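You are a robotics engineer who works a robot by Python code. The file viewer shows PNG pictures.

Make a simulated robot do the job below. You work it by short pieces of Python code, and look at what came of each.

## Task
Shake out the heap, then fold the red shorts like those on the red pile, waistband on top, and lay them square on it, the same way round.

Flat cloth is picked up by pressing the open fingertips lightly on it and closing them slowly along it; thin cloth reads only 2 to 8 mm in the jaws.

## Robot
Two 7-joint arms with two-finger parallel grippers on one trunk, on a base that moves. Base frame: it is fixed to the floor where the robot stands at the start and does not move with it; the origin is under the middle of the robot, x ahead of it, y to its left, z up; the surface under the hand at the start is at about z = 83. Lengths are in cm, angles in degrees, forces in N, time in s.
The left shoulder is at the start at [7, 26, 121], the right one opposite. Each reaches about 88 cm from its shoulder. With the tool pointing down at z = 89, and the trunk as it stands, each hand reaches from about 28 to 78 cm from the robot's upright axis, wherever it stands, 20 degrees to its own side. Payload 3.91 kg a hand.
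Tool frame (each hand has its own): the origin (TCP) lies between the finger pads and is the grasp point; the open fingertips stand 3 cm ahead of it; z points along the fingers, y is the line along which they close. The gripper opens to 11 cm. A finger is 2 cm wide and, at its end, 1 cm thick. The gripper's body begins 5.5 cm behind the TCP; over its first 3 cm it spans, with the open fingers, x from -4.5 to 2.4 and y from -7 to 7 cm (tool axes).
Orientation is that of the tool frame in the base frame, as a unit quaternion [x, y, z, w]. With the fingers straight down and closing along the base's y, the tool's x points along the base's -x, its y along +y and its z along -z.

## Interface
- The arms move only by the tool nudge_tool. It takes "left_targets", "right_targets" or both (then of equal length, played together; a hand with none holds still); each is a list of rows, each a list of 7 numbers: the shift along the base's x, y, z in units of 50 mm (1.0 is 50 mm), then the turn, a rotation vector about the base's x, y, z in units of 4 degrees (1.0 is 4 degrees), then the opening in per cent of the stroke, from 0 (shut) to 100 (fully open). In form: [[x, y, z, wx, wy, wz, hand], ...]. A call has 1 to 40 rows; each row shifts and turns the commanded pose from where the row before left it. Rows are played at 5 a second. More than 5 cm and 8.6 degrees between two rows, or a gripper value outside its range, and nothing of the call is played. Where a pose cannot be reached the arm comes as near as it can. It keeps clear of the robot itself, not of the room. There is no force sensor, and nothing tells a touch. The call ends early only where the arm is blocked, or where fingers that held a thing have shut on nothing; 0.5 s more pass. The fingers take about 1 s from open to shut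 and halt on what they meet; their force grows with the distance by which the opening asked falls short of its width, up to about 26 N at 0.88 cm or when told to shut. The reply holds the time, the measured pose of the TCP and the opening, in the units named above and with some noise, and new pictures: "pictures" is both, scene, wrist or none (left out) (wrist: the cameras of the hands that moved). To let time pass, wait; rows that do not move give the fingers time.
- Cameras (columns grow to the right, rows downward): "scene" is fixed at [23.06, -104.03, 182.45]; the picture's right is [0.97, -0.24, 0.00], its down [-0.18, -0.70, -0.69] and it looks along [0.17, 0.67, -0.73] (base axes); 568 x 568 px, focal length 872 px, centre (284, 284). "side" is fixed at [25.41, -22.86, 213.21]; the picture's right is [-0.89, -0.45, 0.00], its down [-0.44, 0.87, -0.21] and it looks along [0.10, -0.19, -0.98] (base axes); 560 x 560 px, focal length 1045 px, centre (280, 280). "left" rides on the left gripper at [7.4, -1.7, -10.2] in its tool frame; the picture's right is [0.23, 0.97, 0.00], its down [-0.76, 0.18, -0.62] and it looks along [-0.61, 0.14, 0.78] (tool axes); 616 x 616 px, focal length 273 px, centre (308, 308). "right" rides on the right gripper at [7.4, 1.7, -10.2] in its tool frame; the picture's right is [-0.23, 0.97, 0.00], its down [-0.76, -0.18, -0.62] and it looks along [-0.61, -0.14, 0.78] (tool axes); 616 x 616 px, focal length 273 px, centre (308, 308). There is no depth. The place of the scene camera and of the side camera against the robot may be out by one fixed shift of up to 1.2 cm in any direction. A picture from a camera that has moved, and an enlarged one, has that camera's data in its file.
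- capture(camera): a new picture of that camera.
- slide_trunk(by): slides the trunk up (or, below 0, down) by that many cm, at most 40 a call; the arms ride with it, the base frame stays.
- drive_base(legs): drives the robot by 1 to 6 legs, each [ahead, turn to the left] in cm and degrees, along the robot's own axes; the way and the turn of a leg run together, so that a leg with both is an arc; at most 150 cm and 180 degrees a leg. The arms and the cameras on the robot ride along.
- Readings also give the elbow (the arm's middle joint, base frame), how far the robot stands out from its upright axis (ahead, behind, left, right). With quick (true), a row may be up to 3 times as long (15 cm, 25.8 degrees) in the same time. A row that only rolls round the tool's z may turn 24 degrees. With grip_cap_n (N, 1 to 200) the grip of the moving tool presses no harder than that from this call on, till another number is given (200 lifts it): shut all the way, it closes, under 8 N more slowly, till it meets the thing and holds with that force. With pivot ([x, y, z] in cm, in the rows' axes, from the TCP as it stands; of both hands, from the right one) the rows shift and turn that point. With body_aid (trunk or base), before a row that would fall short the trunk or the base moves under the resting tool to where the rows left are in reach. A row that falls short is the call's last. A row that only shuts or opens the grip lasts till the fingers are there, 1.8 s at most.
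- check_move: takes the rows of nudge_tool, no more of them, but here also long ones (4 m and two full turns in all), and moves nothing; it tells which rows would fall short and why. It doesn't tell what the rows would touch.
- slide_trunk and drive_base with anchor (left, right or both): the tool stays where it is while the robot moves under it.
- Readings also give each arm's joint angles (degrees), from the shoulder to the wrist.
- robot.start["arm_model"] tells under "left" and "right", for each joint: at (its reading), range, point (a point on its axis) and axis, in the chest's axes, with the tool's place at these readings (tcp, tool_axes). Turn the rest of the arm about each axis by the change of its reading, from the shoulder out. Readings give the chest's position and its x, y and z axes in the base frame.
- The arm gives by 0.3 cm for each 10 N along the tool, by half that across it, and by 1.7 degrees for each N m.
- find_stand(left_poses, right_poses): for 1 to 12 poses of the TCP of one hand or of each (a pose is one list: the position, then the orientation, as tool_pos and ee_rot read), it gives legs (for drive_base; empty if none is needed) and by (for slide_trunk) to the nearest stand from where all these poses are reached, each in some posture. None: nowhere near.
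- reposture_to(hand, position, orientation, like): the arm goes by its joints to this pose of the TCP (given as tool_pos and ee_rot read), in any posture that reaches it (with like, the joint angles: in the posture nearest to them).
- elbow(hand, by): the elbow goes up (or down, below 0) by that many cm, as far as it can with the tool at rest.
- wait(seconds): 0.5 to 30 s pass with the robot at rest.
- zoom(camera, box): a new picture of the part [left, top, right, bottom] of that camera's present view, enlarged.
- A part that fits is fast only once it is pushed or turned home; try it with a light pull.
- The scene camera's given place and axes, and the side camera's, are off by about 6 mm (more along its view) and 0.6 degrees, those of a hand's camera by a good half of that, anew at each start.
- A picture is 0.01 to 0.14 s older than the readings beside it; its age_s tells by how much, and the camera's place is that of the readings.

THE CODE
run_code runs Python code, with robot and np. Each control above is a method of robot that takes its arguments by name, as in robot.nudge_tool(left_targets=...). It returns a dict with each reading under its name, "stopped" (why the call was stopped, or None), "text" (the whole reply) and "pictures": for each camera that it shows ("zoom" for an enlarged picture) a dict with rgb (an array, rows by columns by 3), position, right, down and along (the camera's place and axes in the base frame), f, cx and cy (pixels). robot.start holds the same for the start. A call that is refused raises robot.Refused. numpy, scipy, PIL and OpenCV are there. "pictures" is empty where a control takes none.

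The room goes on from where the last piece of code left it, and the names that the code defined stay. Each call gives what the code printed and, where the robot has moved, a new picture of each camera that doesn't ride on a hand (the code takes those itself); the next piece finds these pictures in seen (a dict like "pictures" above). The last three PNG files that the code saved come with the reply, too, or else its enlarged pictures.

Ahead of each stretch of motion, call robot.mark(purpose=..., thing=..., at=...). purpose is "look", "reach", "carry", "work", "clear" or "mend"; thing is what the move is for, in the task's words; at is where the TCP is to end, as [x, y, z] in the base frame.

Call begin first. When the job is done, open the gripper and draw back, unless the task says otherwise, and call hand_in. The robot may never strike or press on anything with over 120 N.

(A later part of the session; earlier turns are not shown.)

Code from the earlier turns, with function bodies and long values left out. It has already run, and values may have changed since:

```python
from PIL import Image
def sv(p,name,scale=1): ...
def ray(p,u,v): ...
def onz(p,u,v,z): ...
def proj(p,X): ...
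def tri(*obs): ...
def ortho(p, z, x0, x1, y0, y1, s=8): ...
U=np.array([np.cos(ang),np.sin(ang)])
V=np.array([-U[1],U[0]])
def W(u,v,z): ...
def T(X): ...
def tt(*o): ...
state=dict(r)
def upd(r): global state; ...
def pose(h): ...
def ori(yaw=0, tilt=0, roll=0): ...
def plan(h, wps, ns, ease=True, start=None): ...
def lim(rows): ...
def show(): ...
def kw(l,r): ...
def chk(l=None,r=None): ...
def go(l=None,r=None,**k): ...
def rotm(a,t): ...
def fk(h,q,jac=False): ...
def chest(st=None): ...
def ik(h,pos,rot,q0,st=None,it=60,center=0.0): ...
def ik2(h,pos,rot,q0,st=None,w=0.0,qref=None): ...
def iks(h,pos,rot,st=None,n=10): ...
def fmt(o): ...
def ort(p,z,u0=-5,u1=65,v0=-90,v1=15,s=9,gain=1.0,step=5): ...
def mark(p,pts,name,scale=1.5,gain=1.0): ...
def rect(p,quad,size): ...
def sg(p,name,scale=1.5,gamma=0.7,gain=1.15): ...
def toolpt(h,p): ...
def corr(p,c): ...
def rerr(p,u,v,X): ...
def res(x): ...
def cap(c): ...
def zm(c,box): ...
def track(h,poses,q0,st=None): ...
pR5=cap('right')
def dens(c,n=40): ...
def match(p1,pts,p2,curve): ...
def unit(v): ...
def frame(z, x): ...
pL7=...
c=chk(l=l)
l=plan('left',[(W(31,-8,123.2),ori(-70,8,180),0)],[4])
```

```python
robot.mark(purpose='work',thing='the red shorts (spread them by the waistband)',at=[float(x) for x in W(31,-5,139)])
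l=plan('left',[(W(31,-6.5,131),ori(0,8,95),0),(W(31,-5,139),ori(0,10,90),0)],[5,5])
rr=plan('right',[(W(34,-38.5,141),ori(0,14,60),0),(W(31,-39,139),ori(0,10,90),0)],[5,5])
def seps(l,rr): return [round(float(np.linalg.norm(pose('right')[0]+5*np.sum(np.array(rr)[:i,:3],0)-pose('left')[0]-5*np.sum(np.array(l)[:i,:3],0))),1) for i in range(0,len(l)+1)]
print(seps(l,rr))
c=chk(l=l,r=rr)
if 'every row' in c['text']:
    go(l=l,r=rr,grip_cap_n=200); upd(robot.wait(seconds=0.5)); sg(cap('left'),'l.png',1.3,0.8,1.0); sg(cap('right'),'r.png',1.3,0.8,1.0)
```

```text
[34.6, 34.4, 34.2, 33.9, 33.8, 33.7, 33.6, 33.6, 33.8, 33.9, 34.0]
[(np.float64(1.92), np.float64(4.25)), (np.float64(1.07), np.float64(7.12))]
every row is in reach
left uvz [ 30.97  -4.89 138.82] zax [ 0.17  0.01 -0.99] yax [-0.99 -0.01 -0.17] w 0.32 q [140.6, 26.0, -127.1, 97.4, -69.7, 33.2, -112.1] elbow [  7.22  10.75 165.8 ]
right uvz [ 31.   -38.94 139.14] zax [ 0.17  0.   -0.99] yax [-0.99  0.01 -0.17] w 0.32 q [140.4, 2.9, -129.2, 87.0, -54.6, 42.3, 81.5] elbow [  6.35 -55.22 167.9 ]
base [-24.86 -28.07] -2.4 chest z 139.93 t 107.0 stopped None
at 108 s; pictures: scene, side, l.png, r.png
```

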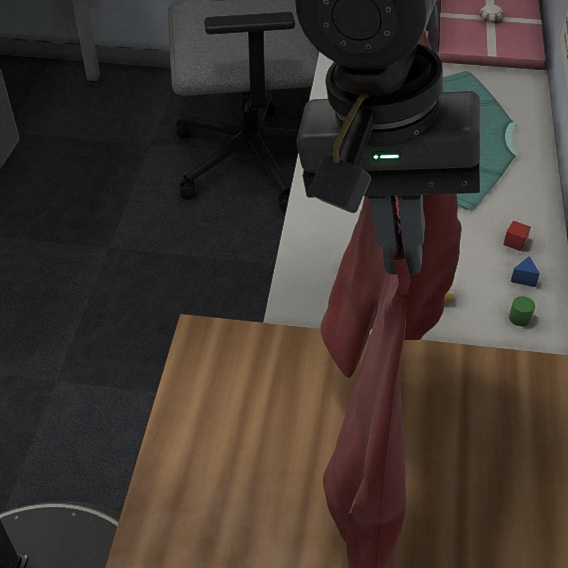

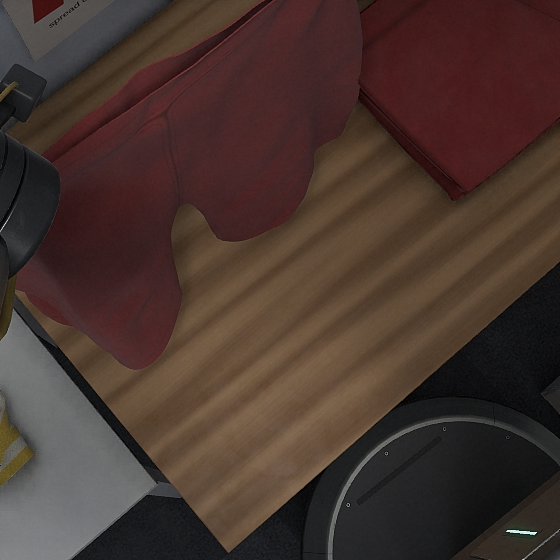

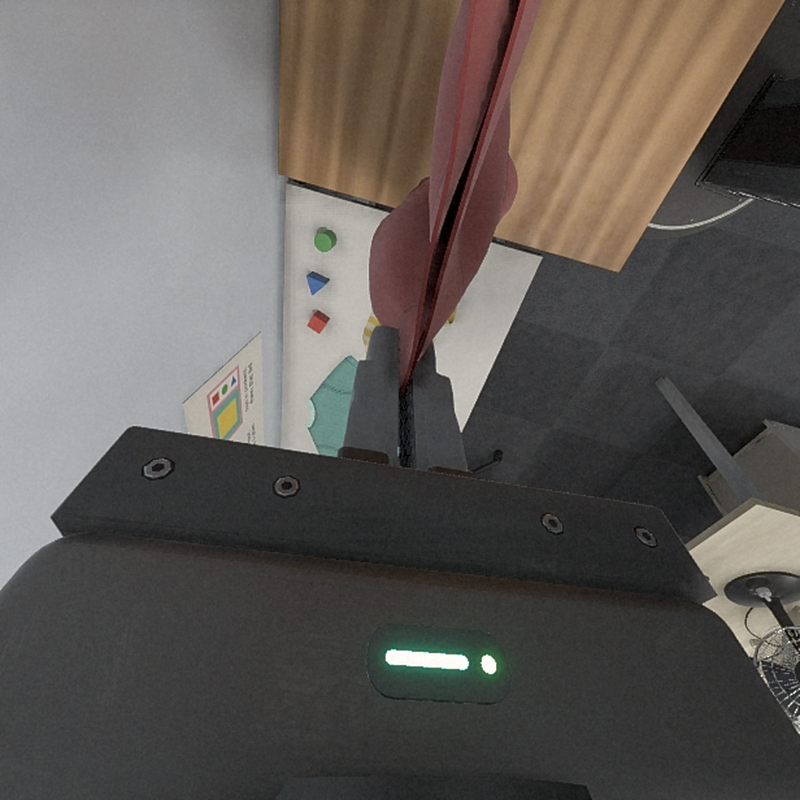

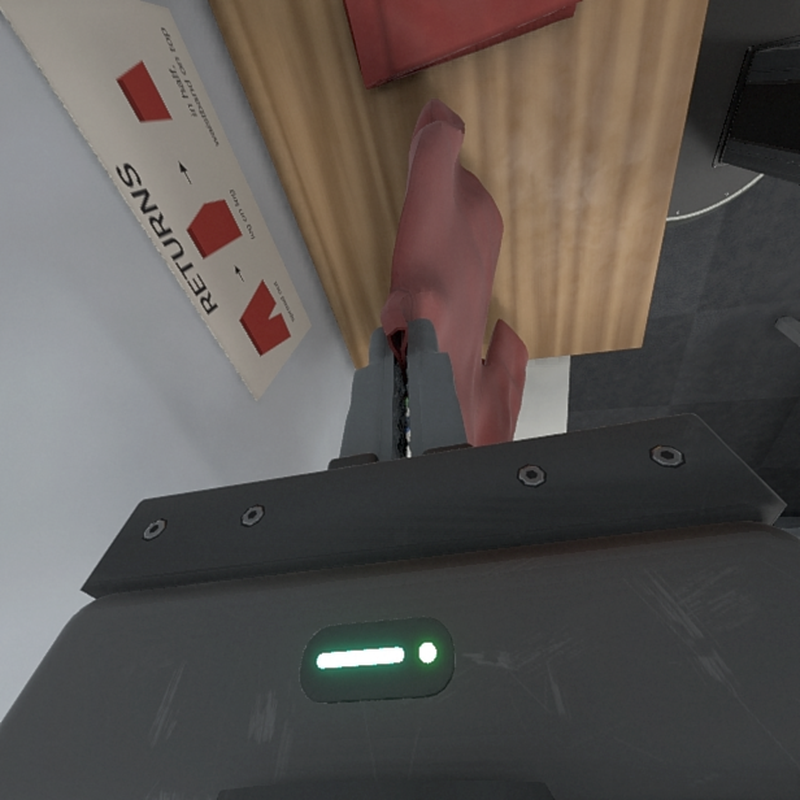

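```python
def row(du,dv,dz,g=0): 
    d=U*du+V*dv; return [float(d[0]/5),float(d[1]/5),float(dz/5),0,0,0,g]
Z=row(0,0,0)
sh=[row(-2,0,3),row(-2,0,3),Z]
for k in range(3): sh+=[row(7,0,-9),Z,row(-7,0,9),Z]
sh+=[row(2,0,-3),row(2,0,-3),Z]
robot.mark(purpose='work',thing='the red shorts (shake them out)',at=[float(x) for x in pose('left')[0]])
c=robot.check_move(left_targets=sh,right_targets=sh); print(c['text'])
if 'every row' in c['text']:
    go(l=sh,r=sh,quick=True); upd(robot.wait(seconds=1.0))
    pL8=cap('left'); pR8=cap('right'); sg(pL8,'l.png',1.3,0.8,1.0); sg(pR8,'r.png',1.3,0.8,1.0); D8=cap('side'); sg(D8,'a.png',1.6); S8=cap('scene')
```

```text
every row is in reach
left uvz [ 31.42  -5.02 138.71] zax [ 0.17  0.   -0.98] yax [-0.98 -0.   -0.17] w 0.32 q [139.8, 26.0, -126.1, 96.5, -70.5, 32.7, -112.7] elbow [  7.58  10.69 165.5 ]
right uvz [ 31.49 -39.1  138.89] zax [ 0.17  0.   -0.99] yax [-0.99  0.01 -0.17] w 0.32 q [138.6, 3.6, -126.7, 85.7, -58.4, 40.9, 79.1] elbow [  7.09 -55.66 167.1 ]
base [-24.87 -28.07] -2.4 chest z 139.9 t 113.3 stopped None
at 116 s; pictures: scene, side, l.png, r.png, a.png
```

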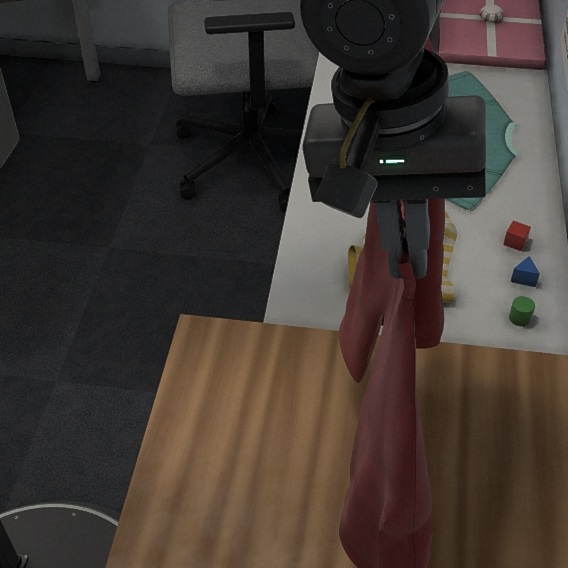

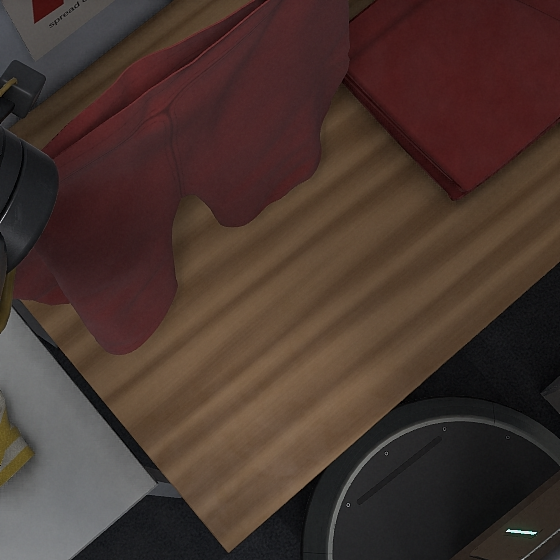

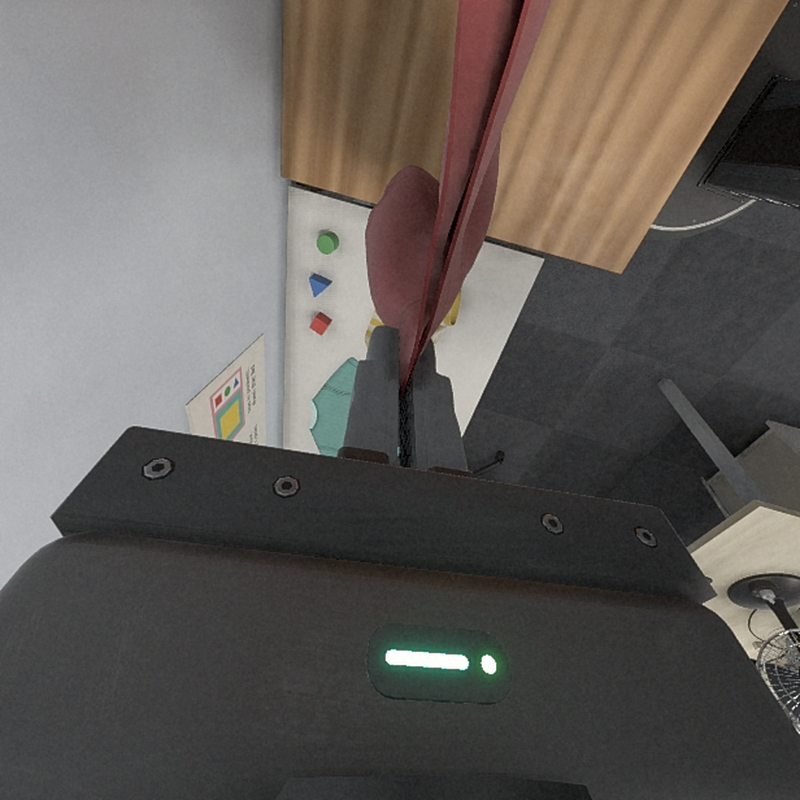

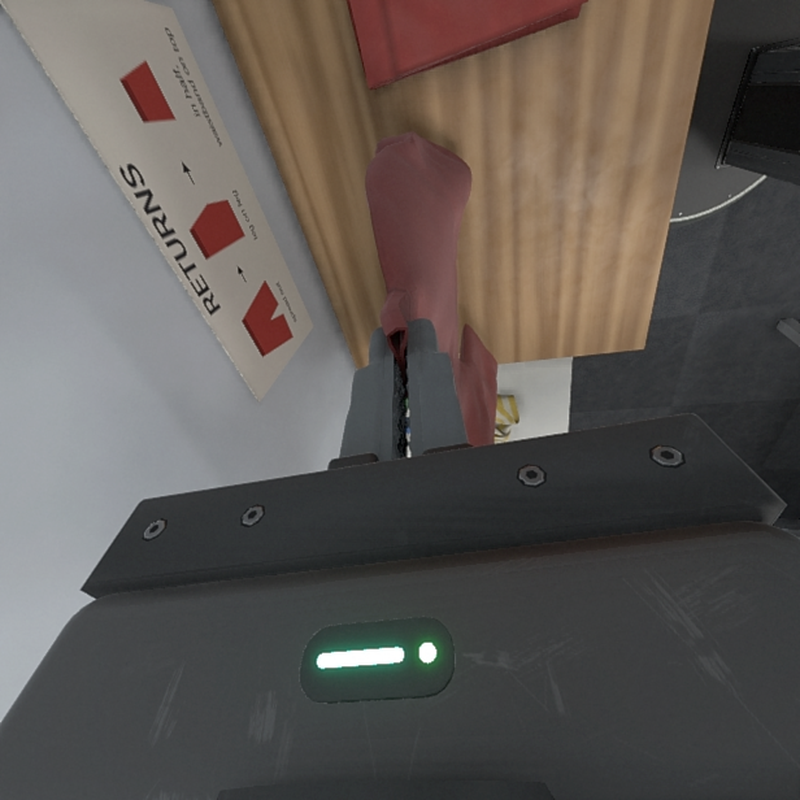

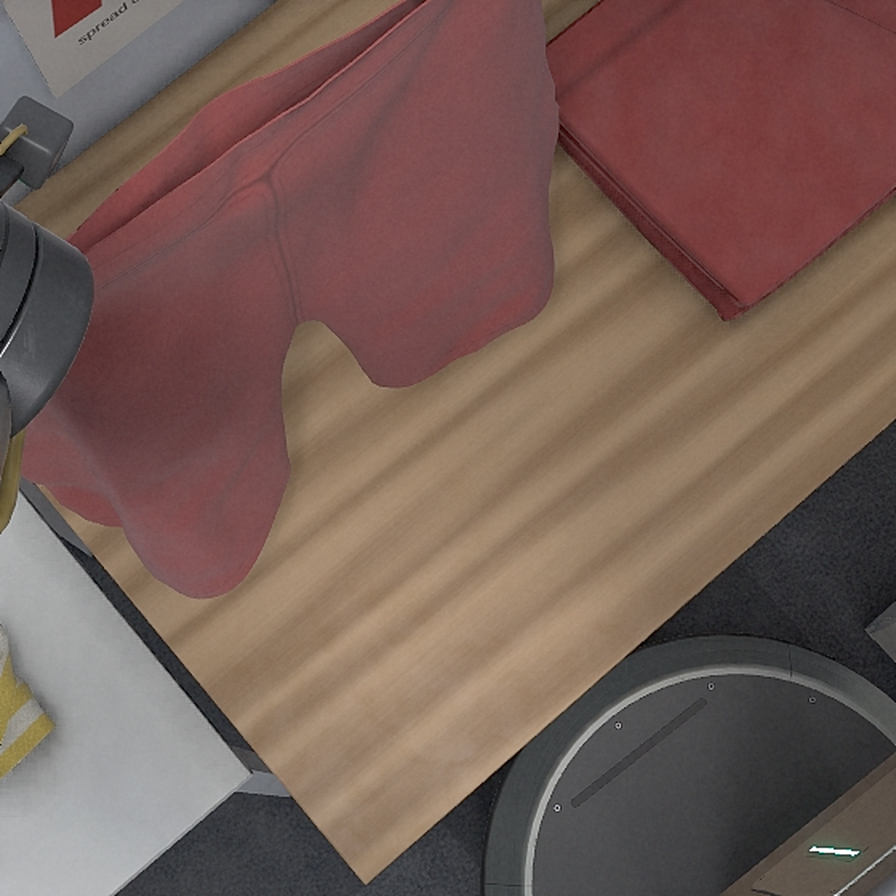

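```python
print('left leg near',tt((S8,358,380),(D8,205/1.6,597/1.6),(pR8,467/1.3,326/1.3)))
for z in (86,88,90,92): print(z,T(onz(D8,395/1.6,386/1.6,z)),T(onz(D8,548/1.6,305/1.6,z)),T(onz(D8,30/1.6,478/1.6,z)),'R',T(onz(pR8,415/1.3,133/1.3,z)),T(onz(pL8,412/1.3,166/1.3,z)),T(onz(S8,428,347,z)))
print('crotch',[T(onz(D8,300/1.6,322/1.6,z)) for z in (108,110,112)])
```

```text
left leg near (array([30.42, -4.78, 74.8 ]), [2.26, 2.96, 4.92])
86 [ 28.71 -26.57  86.  ] [ 26.04 -40.04  86.  ] [41.19 -0.25 86.  ] R [ 37.68 -43.96  86.  ] [39.4 -7.  86. ] [37.87 -4.38 86.  ]
88 [ 28.26 -26.3   88.  ] [ 25.63 -39.55  88.  ] [40.54 -0.4  88.  ] R [ 37.37 -44.04  88.  ] [39.14 -7.17 88.  ] [37.7  -6.05 88.  ]
90 [ 27.81 -26.03  90.  ] [ 25.22 -39.07  90.  ] [39.9  -0.54 90.  ] R [ 37.07 -44.12  90.  ] [38.88 -7.35 90.  ] [37.53 -7.73 90.  ]
92 [ 27.36 -25.76  92.  ] [ 24.82 -38.58  92.  ] [39.25 -0.69 92.  ] R [ 36.76 -44.2   92.  ] [38.62 -7.53 92.  ] [37.36 -9.4  92.  ]
crotch [array([ 31.06, -21.58, 108.  ]), array([ 30.47, -21.34, 110.  ]), array([ 29.88, -21.11, 112.  ])]
at 116 s; pictures: none, as the robot has not moved
```

```python
def both(wps,ns,vc,half=17.05,g=0):
    return (plan('left',[(W(u,v+half,z),ori(0,t,90),g) for (u,z,t),v in zip(wps,vc)],ns),plan('right',[(W(u,v-half,z),ori(0,t,90),g) for (u,z,t),v in zip(wps,vc)],ns))
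l,rr=both([(52.5,134,32)],[12],[-23])
st_l=(W(52.5,-23+17.05,134),ori(0,32,90)); st_r=(W(52.5,-23-17.05,134),ori(0,32,90))
wp=[(45,128.5,32),(25,109,36),(9,92.5,42),(3,86.6,45)]; vc=[-23,-22.5,-22,-22]; ns=[4,11,9,5]
l2=plan('left',[(W(u,v+17.05,z),ori(0,t,90),0) for (u,z,t),v in zip(wp,vc)],ns,start=st_l)
r2=plan('right',[(W(u,v-17.05,z),ori(0,t,90),0) for (u,z,t),v in zip(wp,vc)],ns,start=st_r)
c=chk(l=l+l2[:28],r=rr+r2[:28])
print(track('left',[(W(u,v+17.05,z),ori(0,t,90)) for (u,z,t),v in zip(wp,vc)],state['left_joint angles']))
```

```text
[(np.float64(2.89), np.float64(2.1)), (np.float64(2.89), np.float64(2.09))]
left hand would fall short: row 31, 32, 33, 34, 35, 36, 37, 38 (row 31: joint 3, 5 at its end (1 is at the shoulder); short by 0.8 cm and 0.0 degrees; another posture of the arm reaches the last pose; with body_aid the robot looks for a place from which the rows are in reach)
right hand would fall short: row 33, 34, 35, 36, 37, 38, 39, 40 (row 33: joint 3, 5 at its end (1 is at the shoulder); short by 2.5 cm and 1.0 degrees; another posture of the arm reaches the last pose; with body_aid the robot looks for a place from which the rows are in reach)
left [ 45.  -6. 128.] [ 121   25 -126   88  -55    0 -115] err 0.0 elbow [ 15.  10. 157.]
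left [ 25.  -5. 109.] [ 106   27 -138  131  -54  -49  -82] err 0.0 elbow [ 17.  11. 147.]
left [ 9. -5. 92.] [  64   29 -138  128  -44  -95  -94] err 0.0 elbow [ 13.  13. 123.]
left [ 3. -5. 87.] [  52   21 -144  118  -47 -106  -82] err 0.0 elbow [ 10.   8. 116.]
[  52.14   21.36 -144.    118.44  -46.89 -105.61  -81.71]
at 120 s; pictures: scene, side
```

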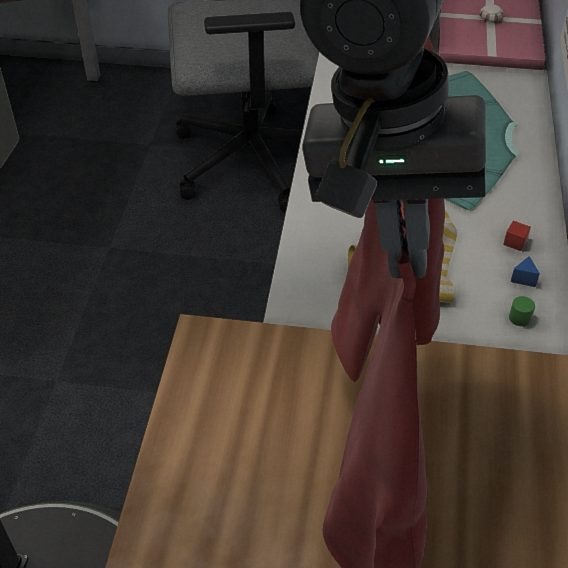

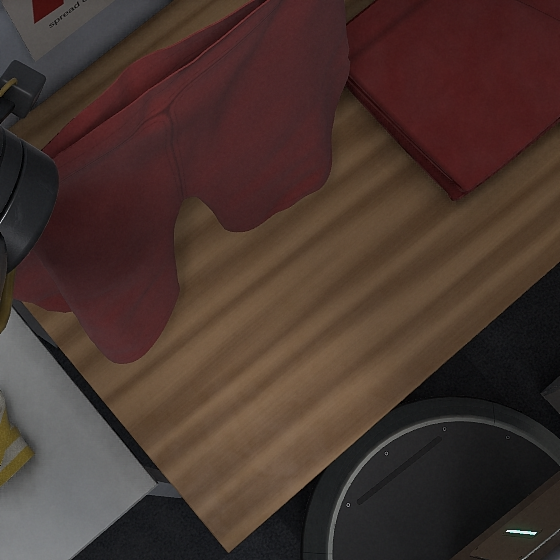

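```python
for ts in ((32,28,28,30),(30,22,22,25),(30,20,15,18)):
    wp=[(45,128.5,ts[0]),(25,109,ts[1]),(9,92.5,ts[2]),(3,86.6,ts[3])]; vc=[-23,-22.5,-22,-22]; ns=[4,11,8,5]
    l2=plan('left',[(W(u,v+17.05,z),ori(0,t,90),0) for (u,z,t),v in zip(wp,vc)],ns,start=st_l)
    r2=plan('right',[(W(u,v-17.05,z),ori(0,t,90),0) for (u,z,t),v in zip(wp,vc)],ns,start=st_r)
    c=chk(l=l+l2,r=rr+r2)
```

```text
[(np.float64(3.31), np.float64(2.1)), (np.float64(3.31), np.float64(2.09))]
left hand would fall short: row 36 (row 36: joint 3, 5 at its end (1 is at the shoulder); short by 1.1 cm and 0.0 degrees; another posture of the arm reaches the last pose; with body_aid the robot looks for a place from which the rows are in reach)
right hand would fall short: row 38, 39 (row 38: joint 3, 5 at its end (1 is at the shoulder); short by 1.7 cm and 1.0 degrees; another posture of the arm reaches the last pose; with body_aid the robot looks for a place from which the rows are in reach)
[(np.float64(3.31), np.float64(2.1)), (np.float64(3.31), np.float64(2.09))]
every row is in reach
[(np.float64(3.31), np.float64(2.1)), (np.float64(3.31), np.float64(2.09))]
every row is in reach
at 124 s; pictures: scene, side
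```

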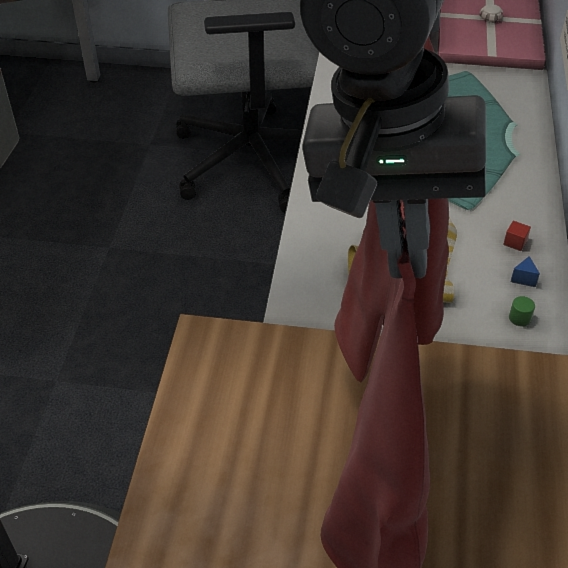

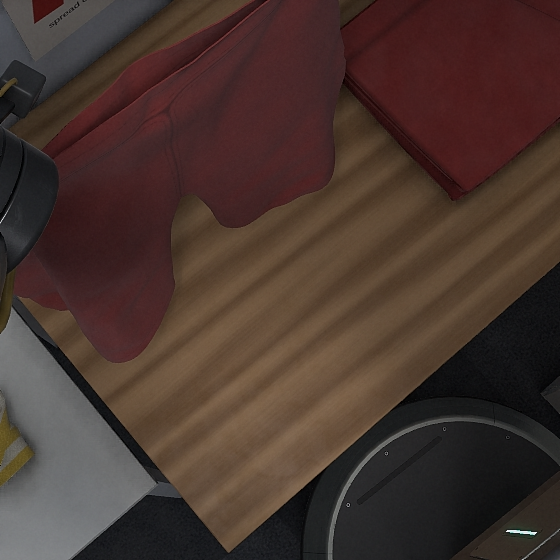

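```python
robot.mark(purpose='carry',thing='the red shorts (lay them spread out on the table)',at=[float(x) for x in W(3,-5,86.6)])
l,rr=both([(52.5,135,32)],[12],[-23])
go(l=l,r=rr)
pL8=cap('left'); pR8=cap('right'); sg(pL8,'l.png',1.3,0.8,1.0); sg(pR8,'r.png',1.3,0.8,1.0); D8=cap('side'); sg(D8,'a.png',1.6); S8=cap('scene')
```

```text
left uvz [ 52.12  -5.83 135.21] zax [ 0.53  0.   -0.85] yax [-0.85 -0.   -0.53] w 0.32 q [120.8, 15.8, -127.5, 59.9, -56.7, 16.0, -128.3] elbow [ 16.07   3.9  157.3 ]
right uvz [ 52.14 -39.92 135.15] zax [ 0.53 -0.   -0.85] yax [-0.85 -0.   -0.53] w 0.32 q [115.5, -8.0, -129.5, 36.9, -58.4, 26.2, 52.3] elbow [ 15.42 -48.46 154.2 ]
base [-24.86 -28.07] -2.4 chest z 139.96 t 127.2 stopped None
at 129 s; pictures: scene, side, l.png, r.png, a.png
```

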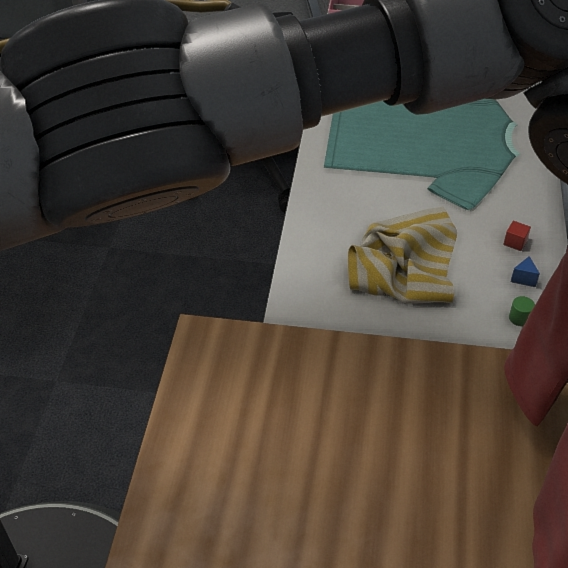

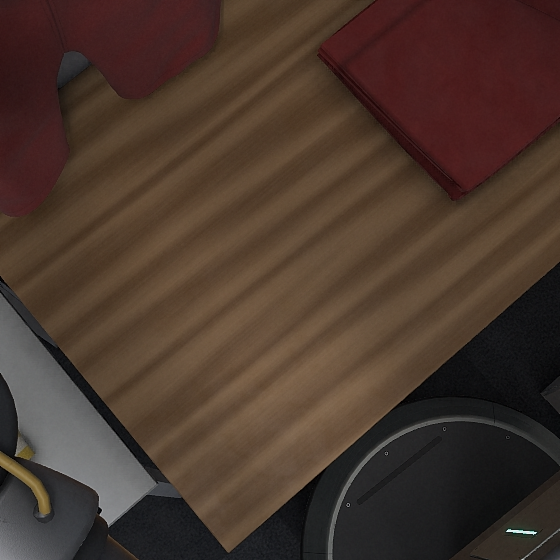

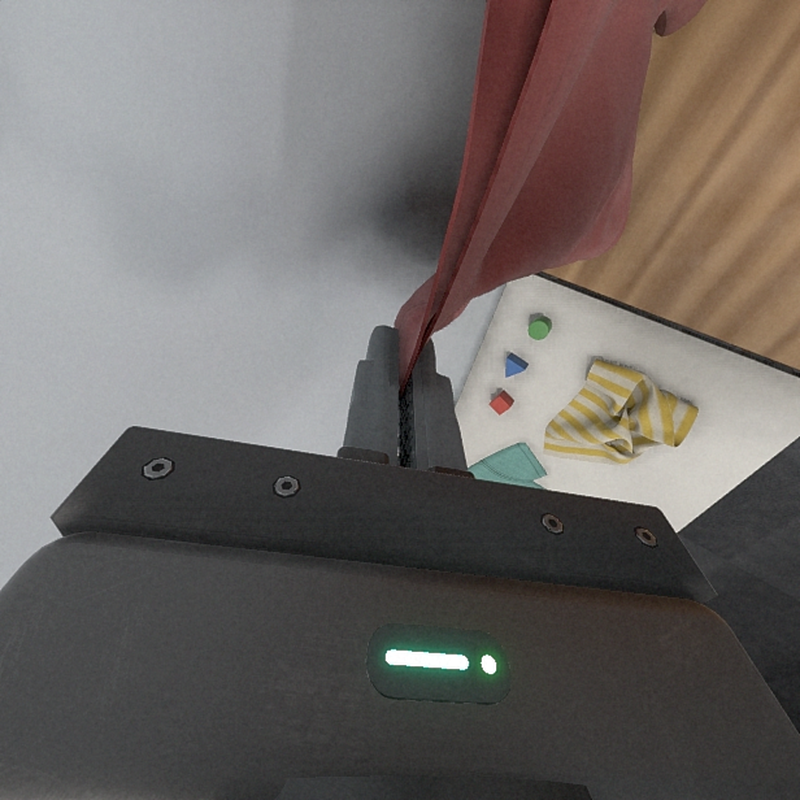

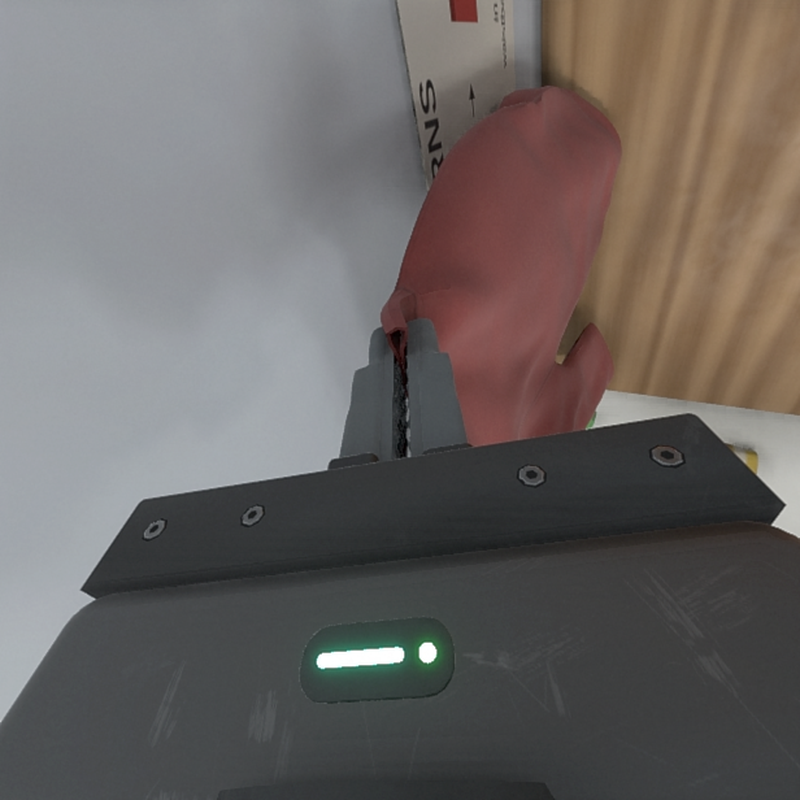

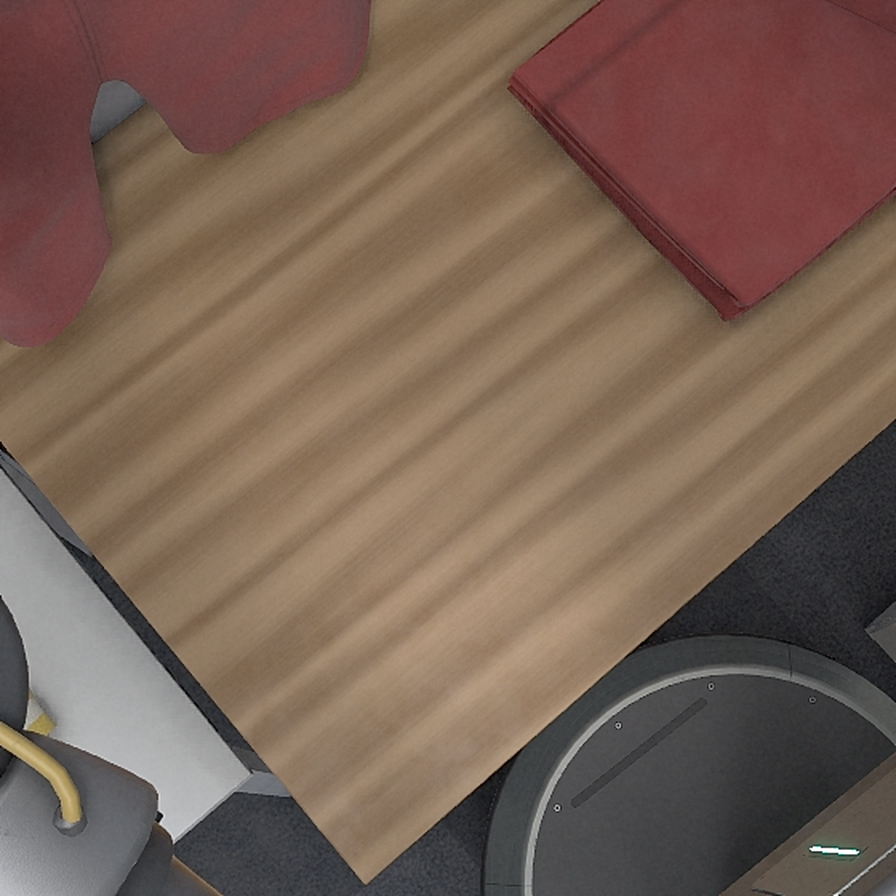

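```python
l,rr=both([(46,129.5,30),(25,109,22),(16,99.5,22)],[5,11,5],[-23,-22.5,-22.2])
c=chk(l=l,r=rr)
if 'every row' in c['text']:
    go(l=l,r=rr)
    pL8=cap('left'); pR8=cap('right'); sg(pL8,'l.png',1.3,0.8,1.0); sg(pR8,'r.png',1.3,0.8,1.0); D8=cap('side'); Image.fromarray(ort(D8,83.5,-5,65,-60,15,12,1.5)).save('a.png')
```

```text
[(np.float64(3.11), np.float64(0.78)), (np.float64(3.11), np.float64(0.78))]
every row is in reach
left uvz [16.04 -5.12 99.47] zax [ 0.37 -0.   -0.93] yax [-0.93 -0.   -0.37] w 0.32 q [84.8, 33.0, -125.6, 131.0, -64.3, -49.5, -83.5] elbow [ 16.52  14.45 135.1 ]
right uvz [ 15.96 -39.25  99.48] zax [ 0.38 -0.   -0.92] yax [-0.92  0.   -0.38] w 0.32 q [89.5, 0.9, -128.6, 120.3, -66.1, -39.3, 116.6] elbow [ 18.63 -54.37 137.7 ]
base [-24.86 -28.07] -2.4 chest z 139.92 t 137.7 stopped None
at 138 s; pictures: scene, side, l.png, r.png, a.png
```

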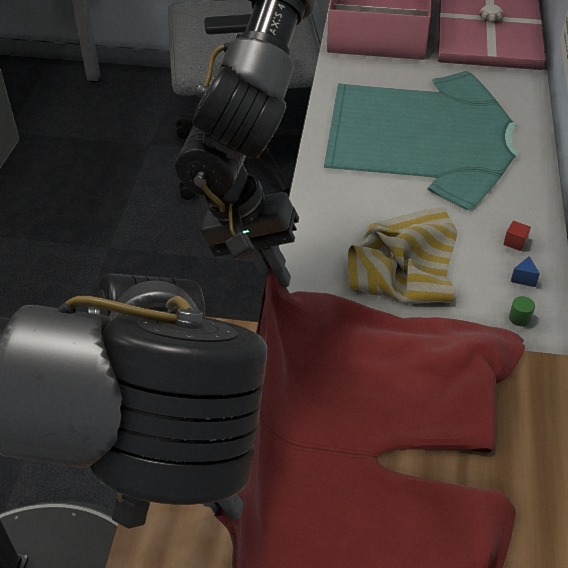

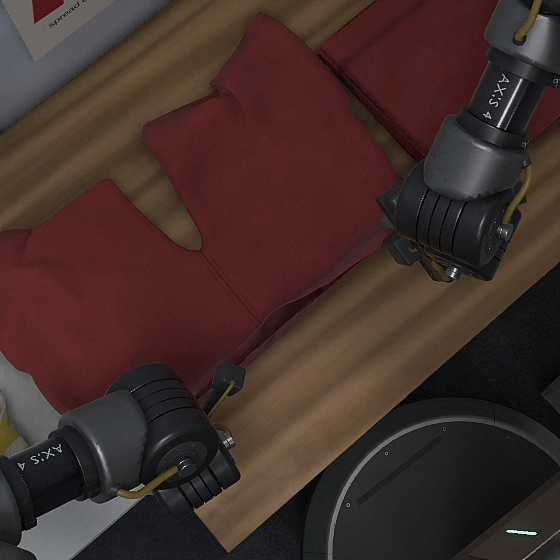

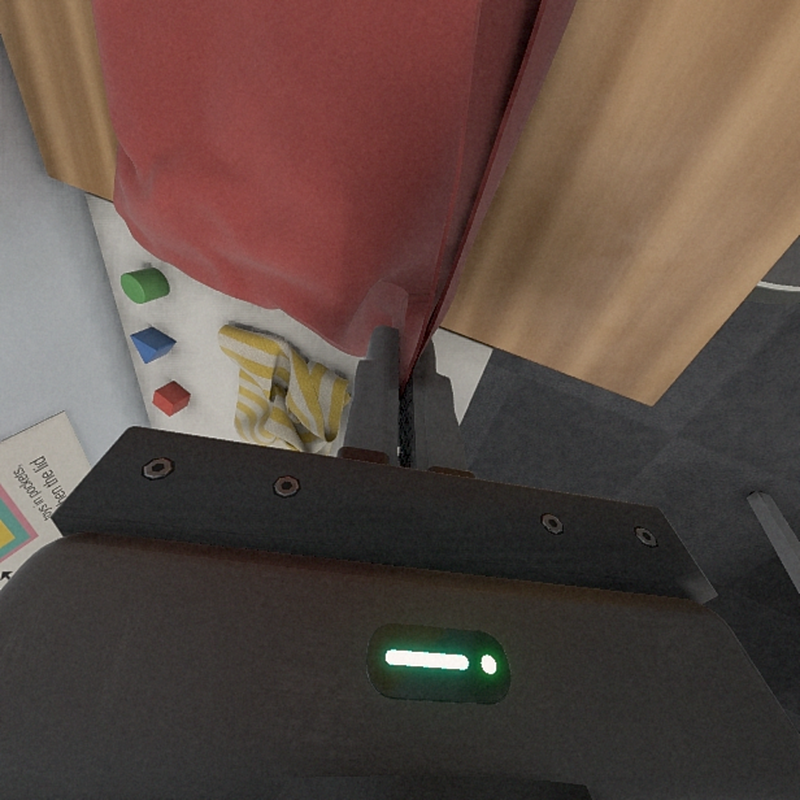

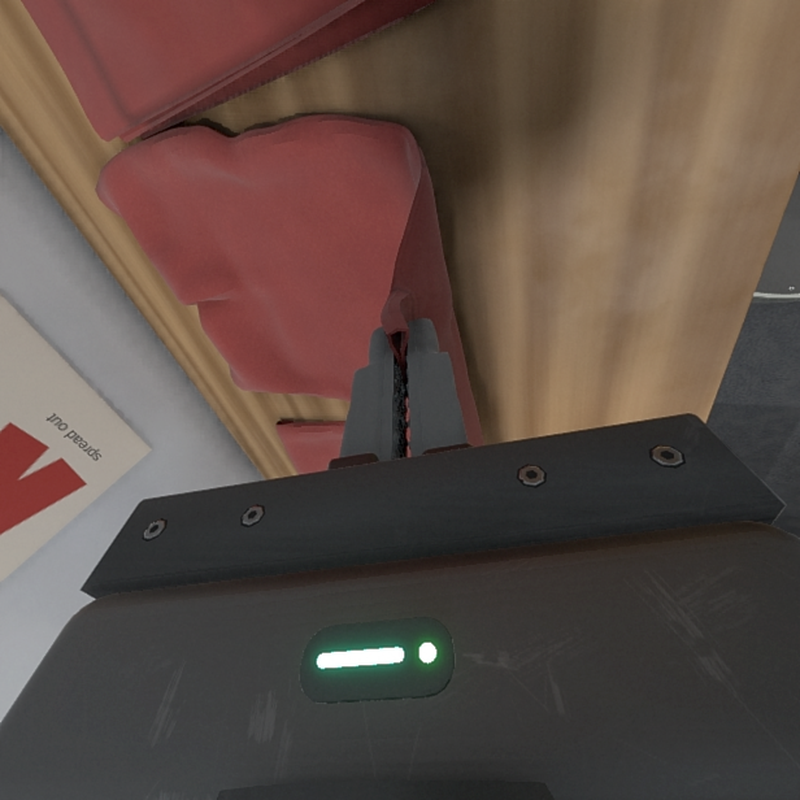

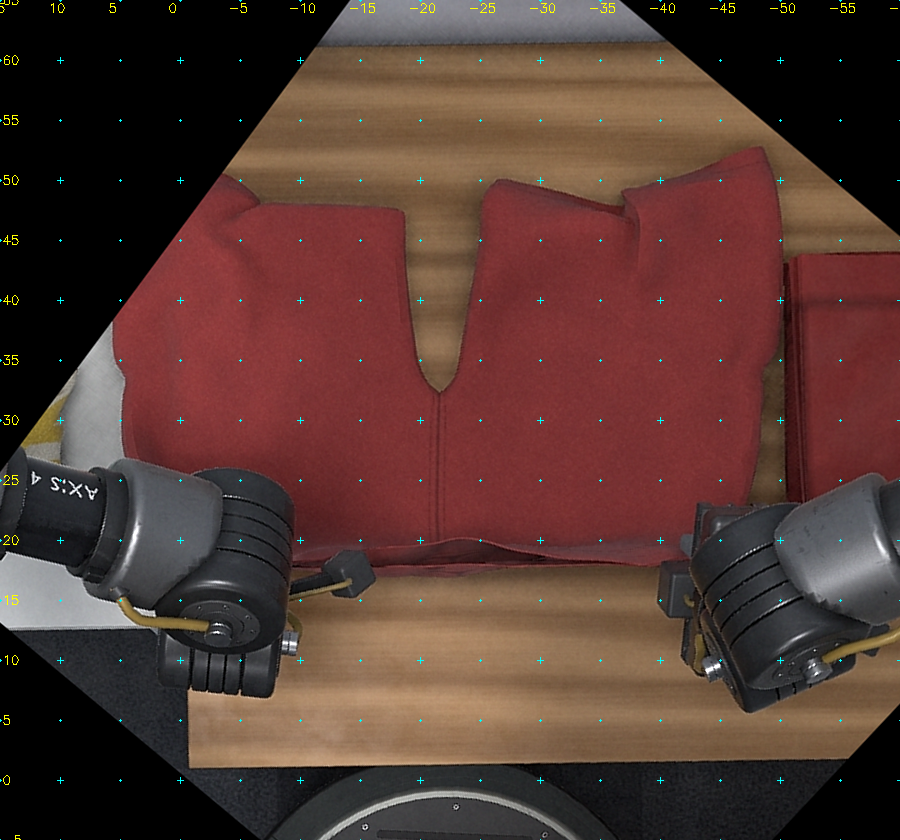

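```python
sg(zm('side',[120,0,320,200]),'a.png',1.6,0.65)
sg(zm('side',[0,150,200,350]),'b.png',1.6,0.65)
sg(zm('scene',[340,320,568,548+20]),'c.png',1.6,0.65)
```

```text
at 138 s; pictures: a.png, b.png, c.png
```

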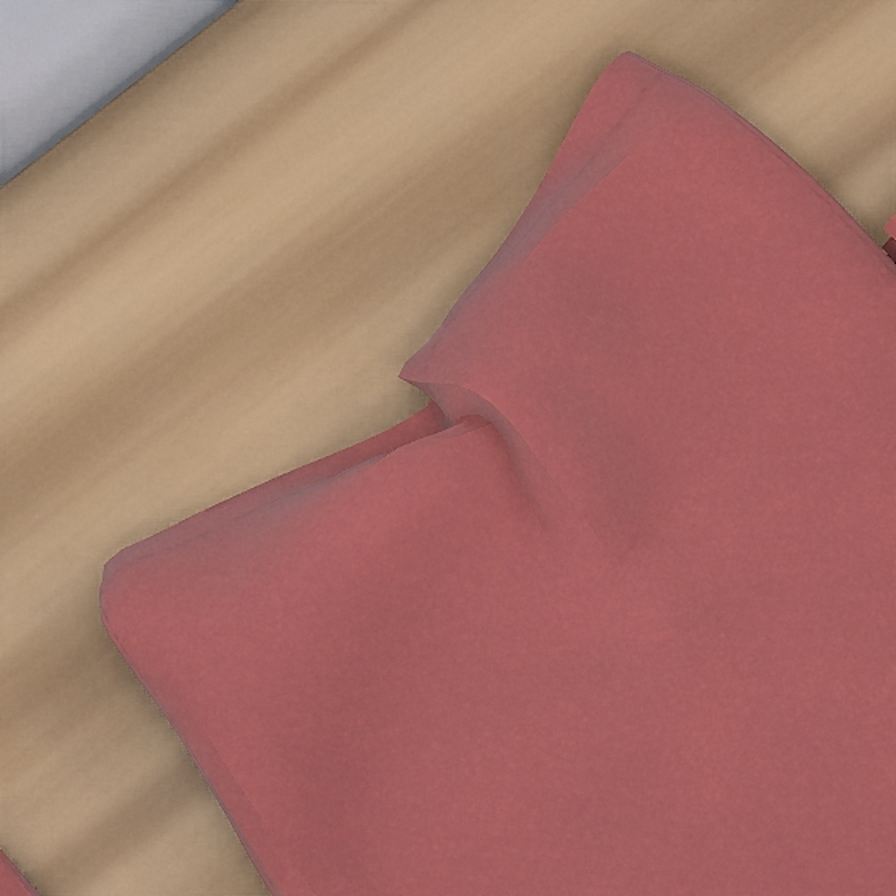

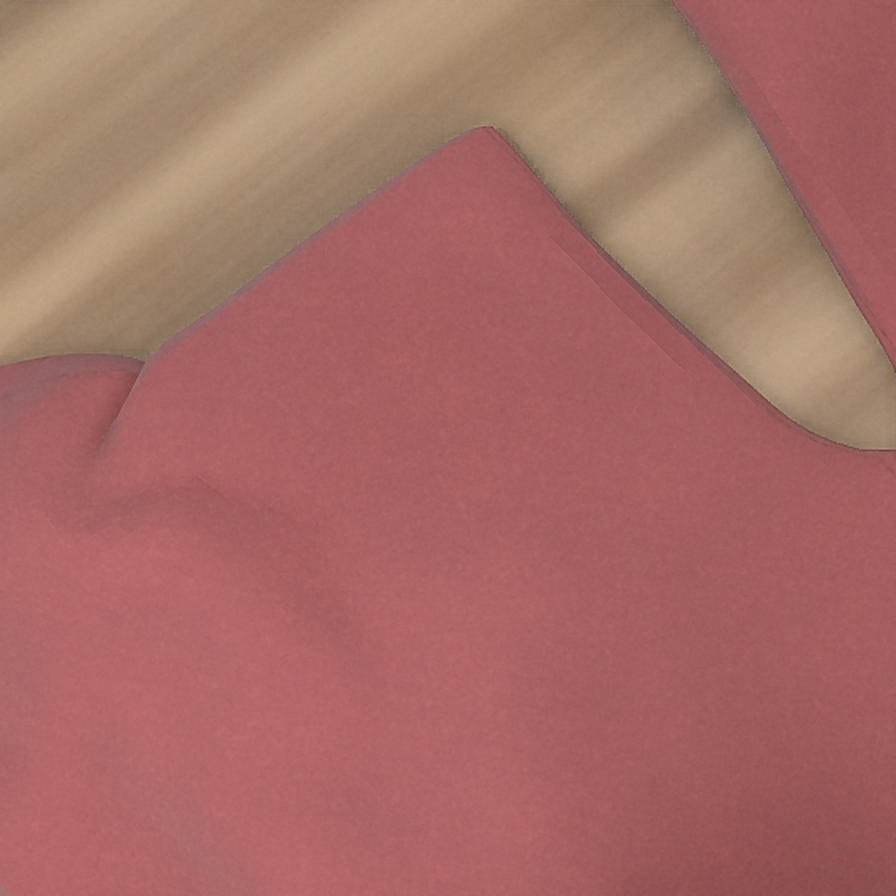

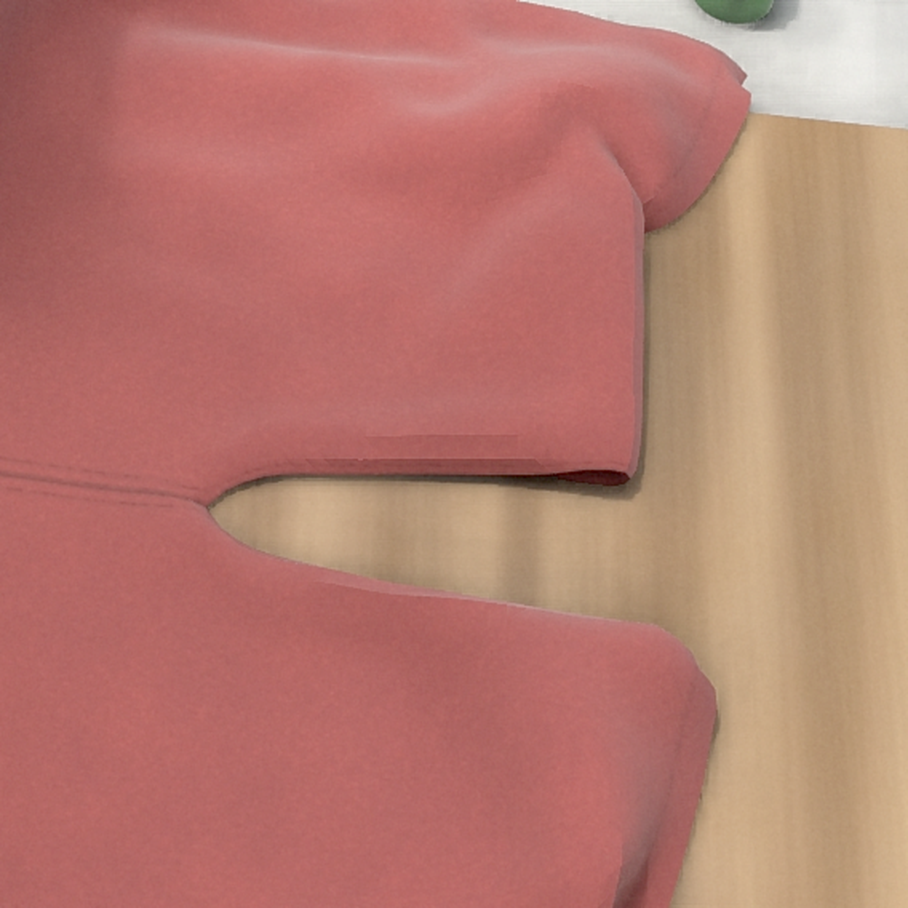

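```python
D8c=D8
print('wall line',[T(onz(D8,*uv,82.6)) for uv in ((0,134),(85,66),(168,1))])
print('poster corner',tt((D8,35,61),(pR8 if False else pR5,444/1.5,57/1.5),(pL7,256/1.5,155/1.5)))
l,rr=both([(30,117,22),(46,133,36),(55.3,134,52)],[8,8,7],[-22.5,-22.5,-22.5])
c=chk(l=l,r=rr)
```

```text
wall line [array([ 61.64, -11.39,  82.6 ]), array([ 62.04, -25.83,  82.6 ]), array([ 62.29, -40.22,  82.6 ])]
poster corner (array([ 61.34, -20.12,  93.19]), [0.14, 0.09, 0.15])
[(np.float64(3.57), np.float64(2.45)), (np.float64(3.57), np.float64(2.45))]
every row is in reach
at 138 s; pictures: scene, side
```

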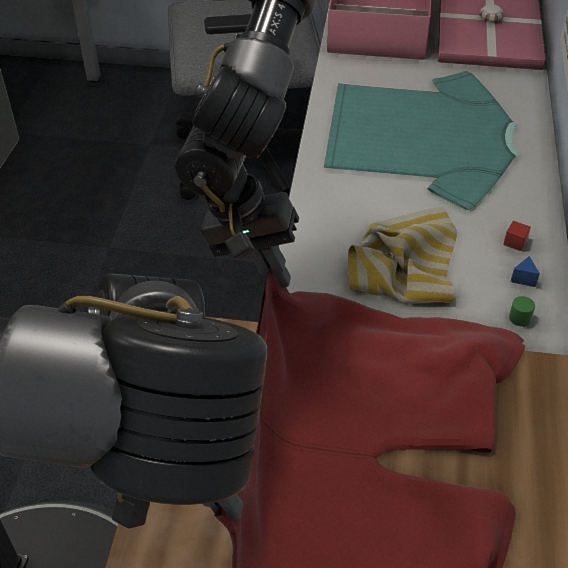

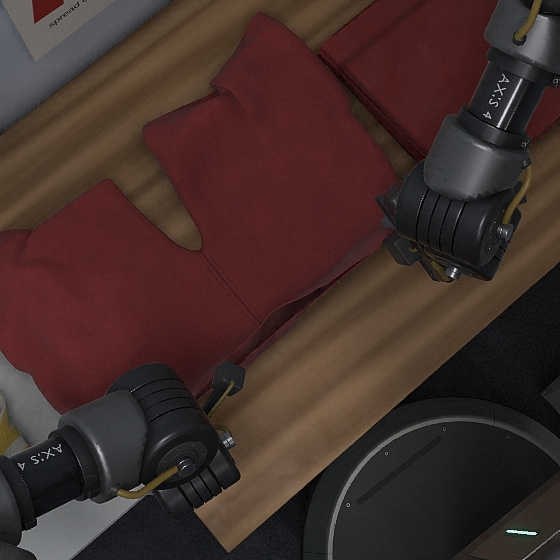

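```python
robot.mark(purpose='mend',thing='the red shorts (lay them again, hems were tucked under)',at=[float(x) for x in W(55.3,-5.5,134)])
l,rr=both([(31,117,22),(46,134,36),(55.3,134.5,52)],[8,8,8],[-22.5,-22.5,-22.5])
go(l=l,r=rr); upd(robot.wait(seconds=0.5))
pL8=cap('left'); pR8=cap('right'); sg(pL8,'l.png',1.3,0.8,1.0); sg(pR8,'r.png',1.3,0.8,1.0); D8=cap('side'); Image.fromarray(ort(D8,85,25,70,-60,15,12,1.5)).save('a.png')
```

```text
left uvz [ 55.37  -5.51 134.45] zax [ 0.79  0.   -0.62] yax [-0.62  0.   -0.79] w 0.32 q [113.3, 25.3, -113.5, 71.3, -49.9, -15.2, -131.9] elbow [ 16.47   9.53 152.8 ]
right uvz [ 55.4  -39.59 134.48] zax [ 0.78  0.01 -0.62] yax [-0.62 -0.   -0.78] w 0.32 q [113.8, 0.9, -121.4, 55.8, -47.2, -5.8, 58.4] elbow [ 16.09 -54.06 153.7 ]
base [-24.86 -28.07] -2.4 chest z 139.88 t 143.4 stopped None
at 145 s; pictures: scene, side, l.png, r.png, a.png
```

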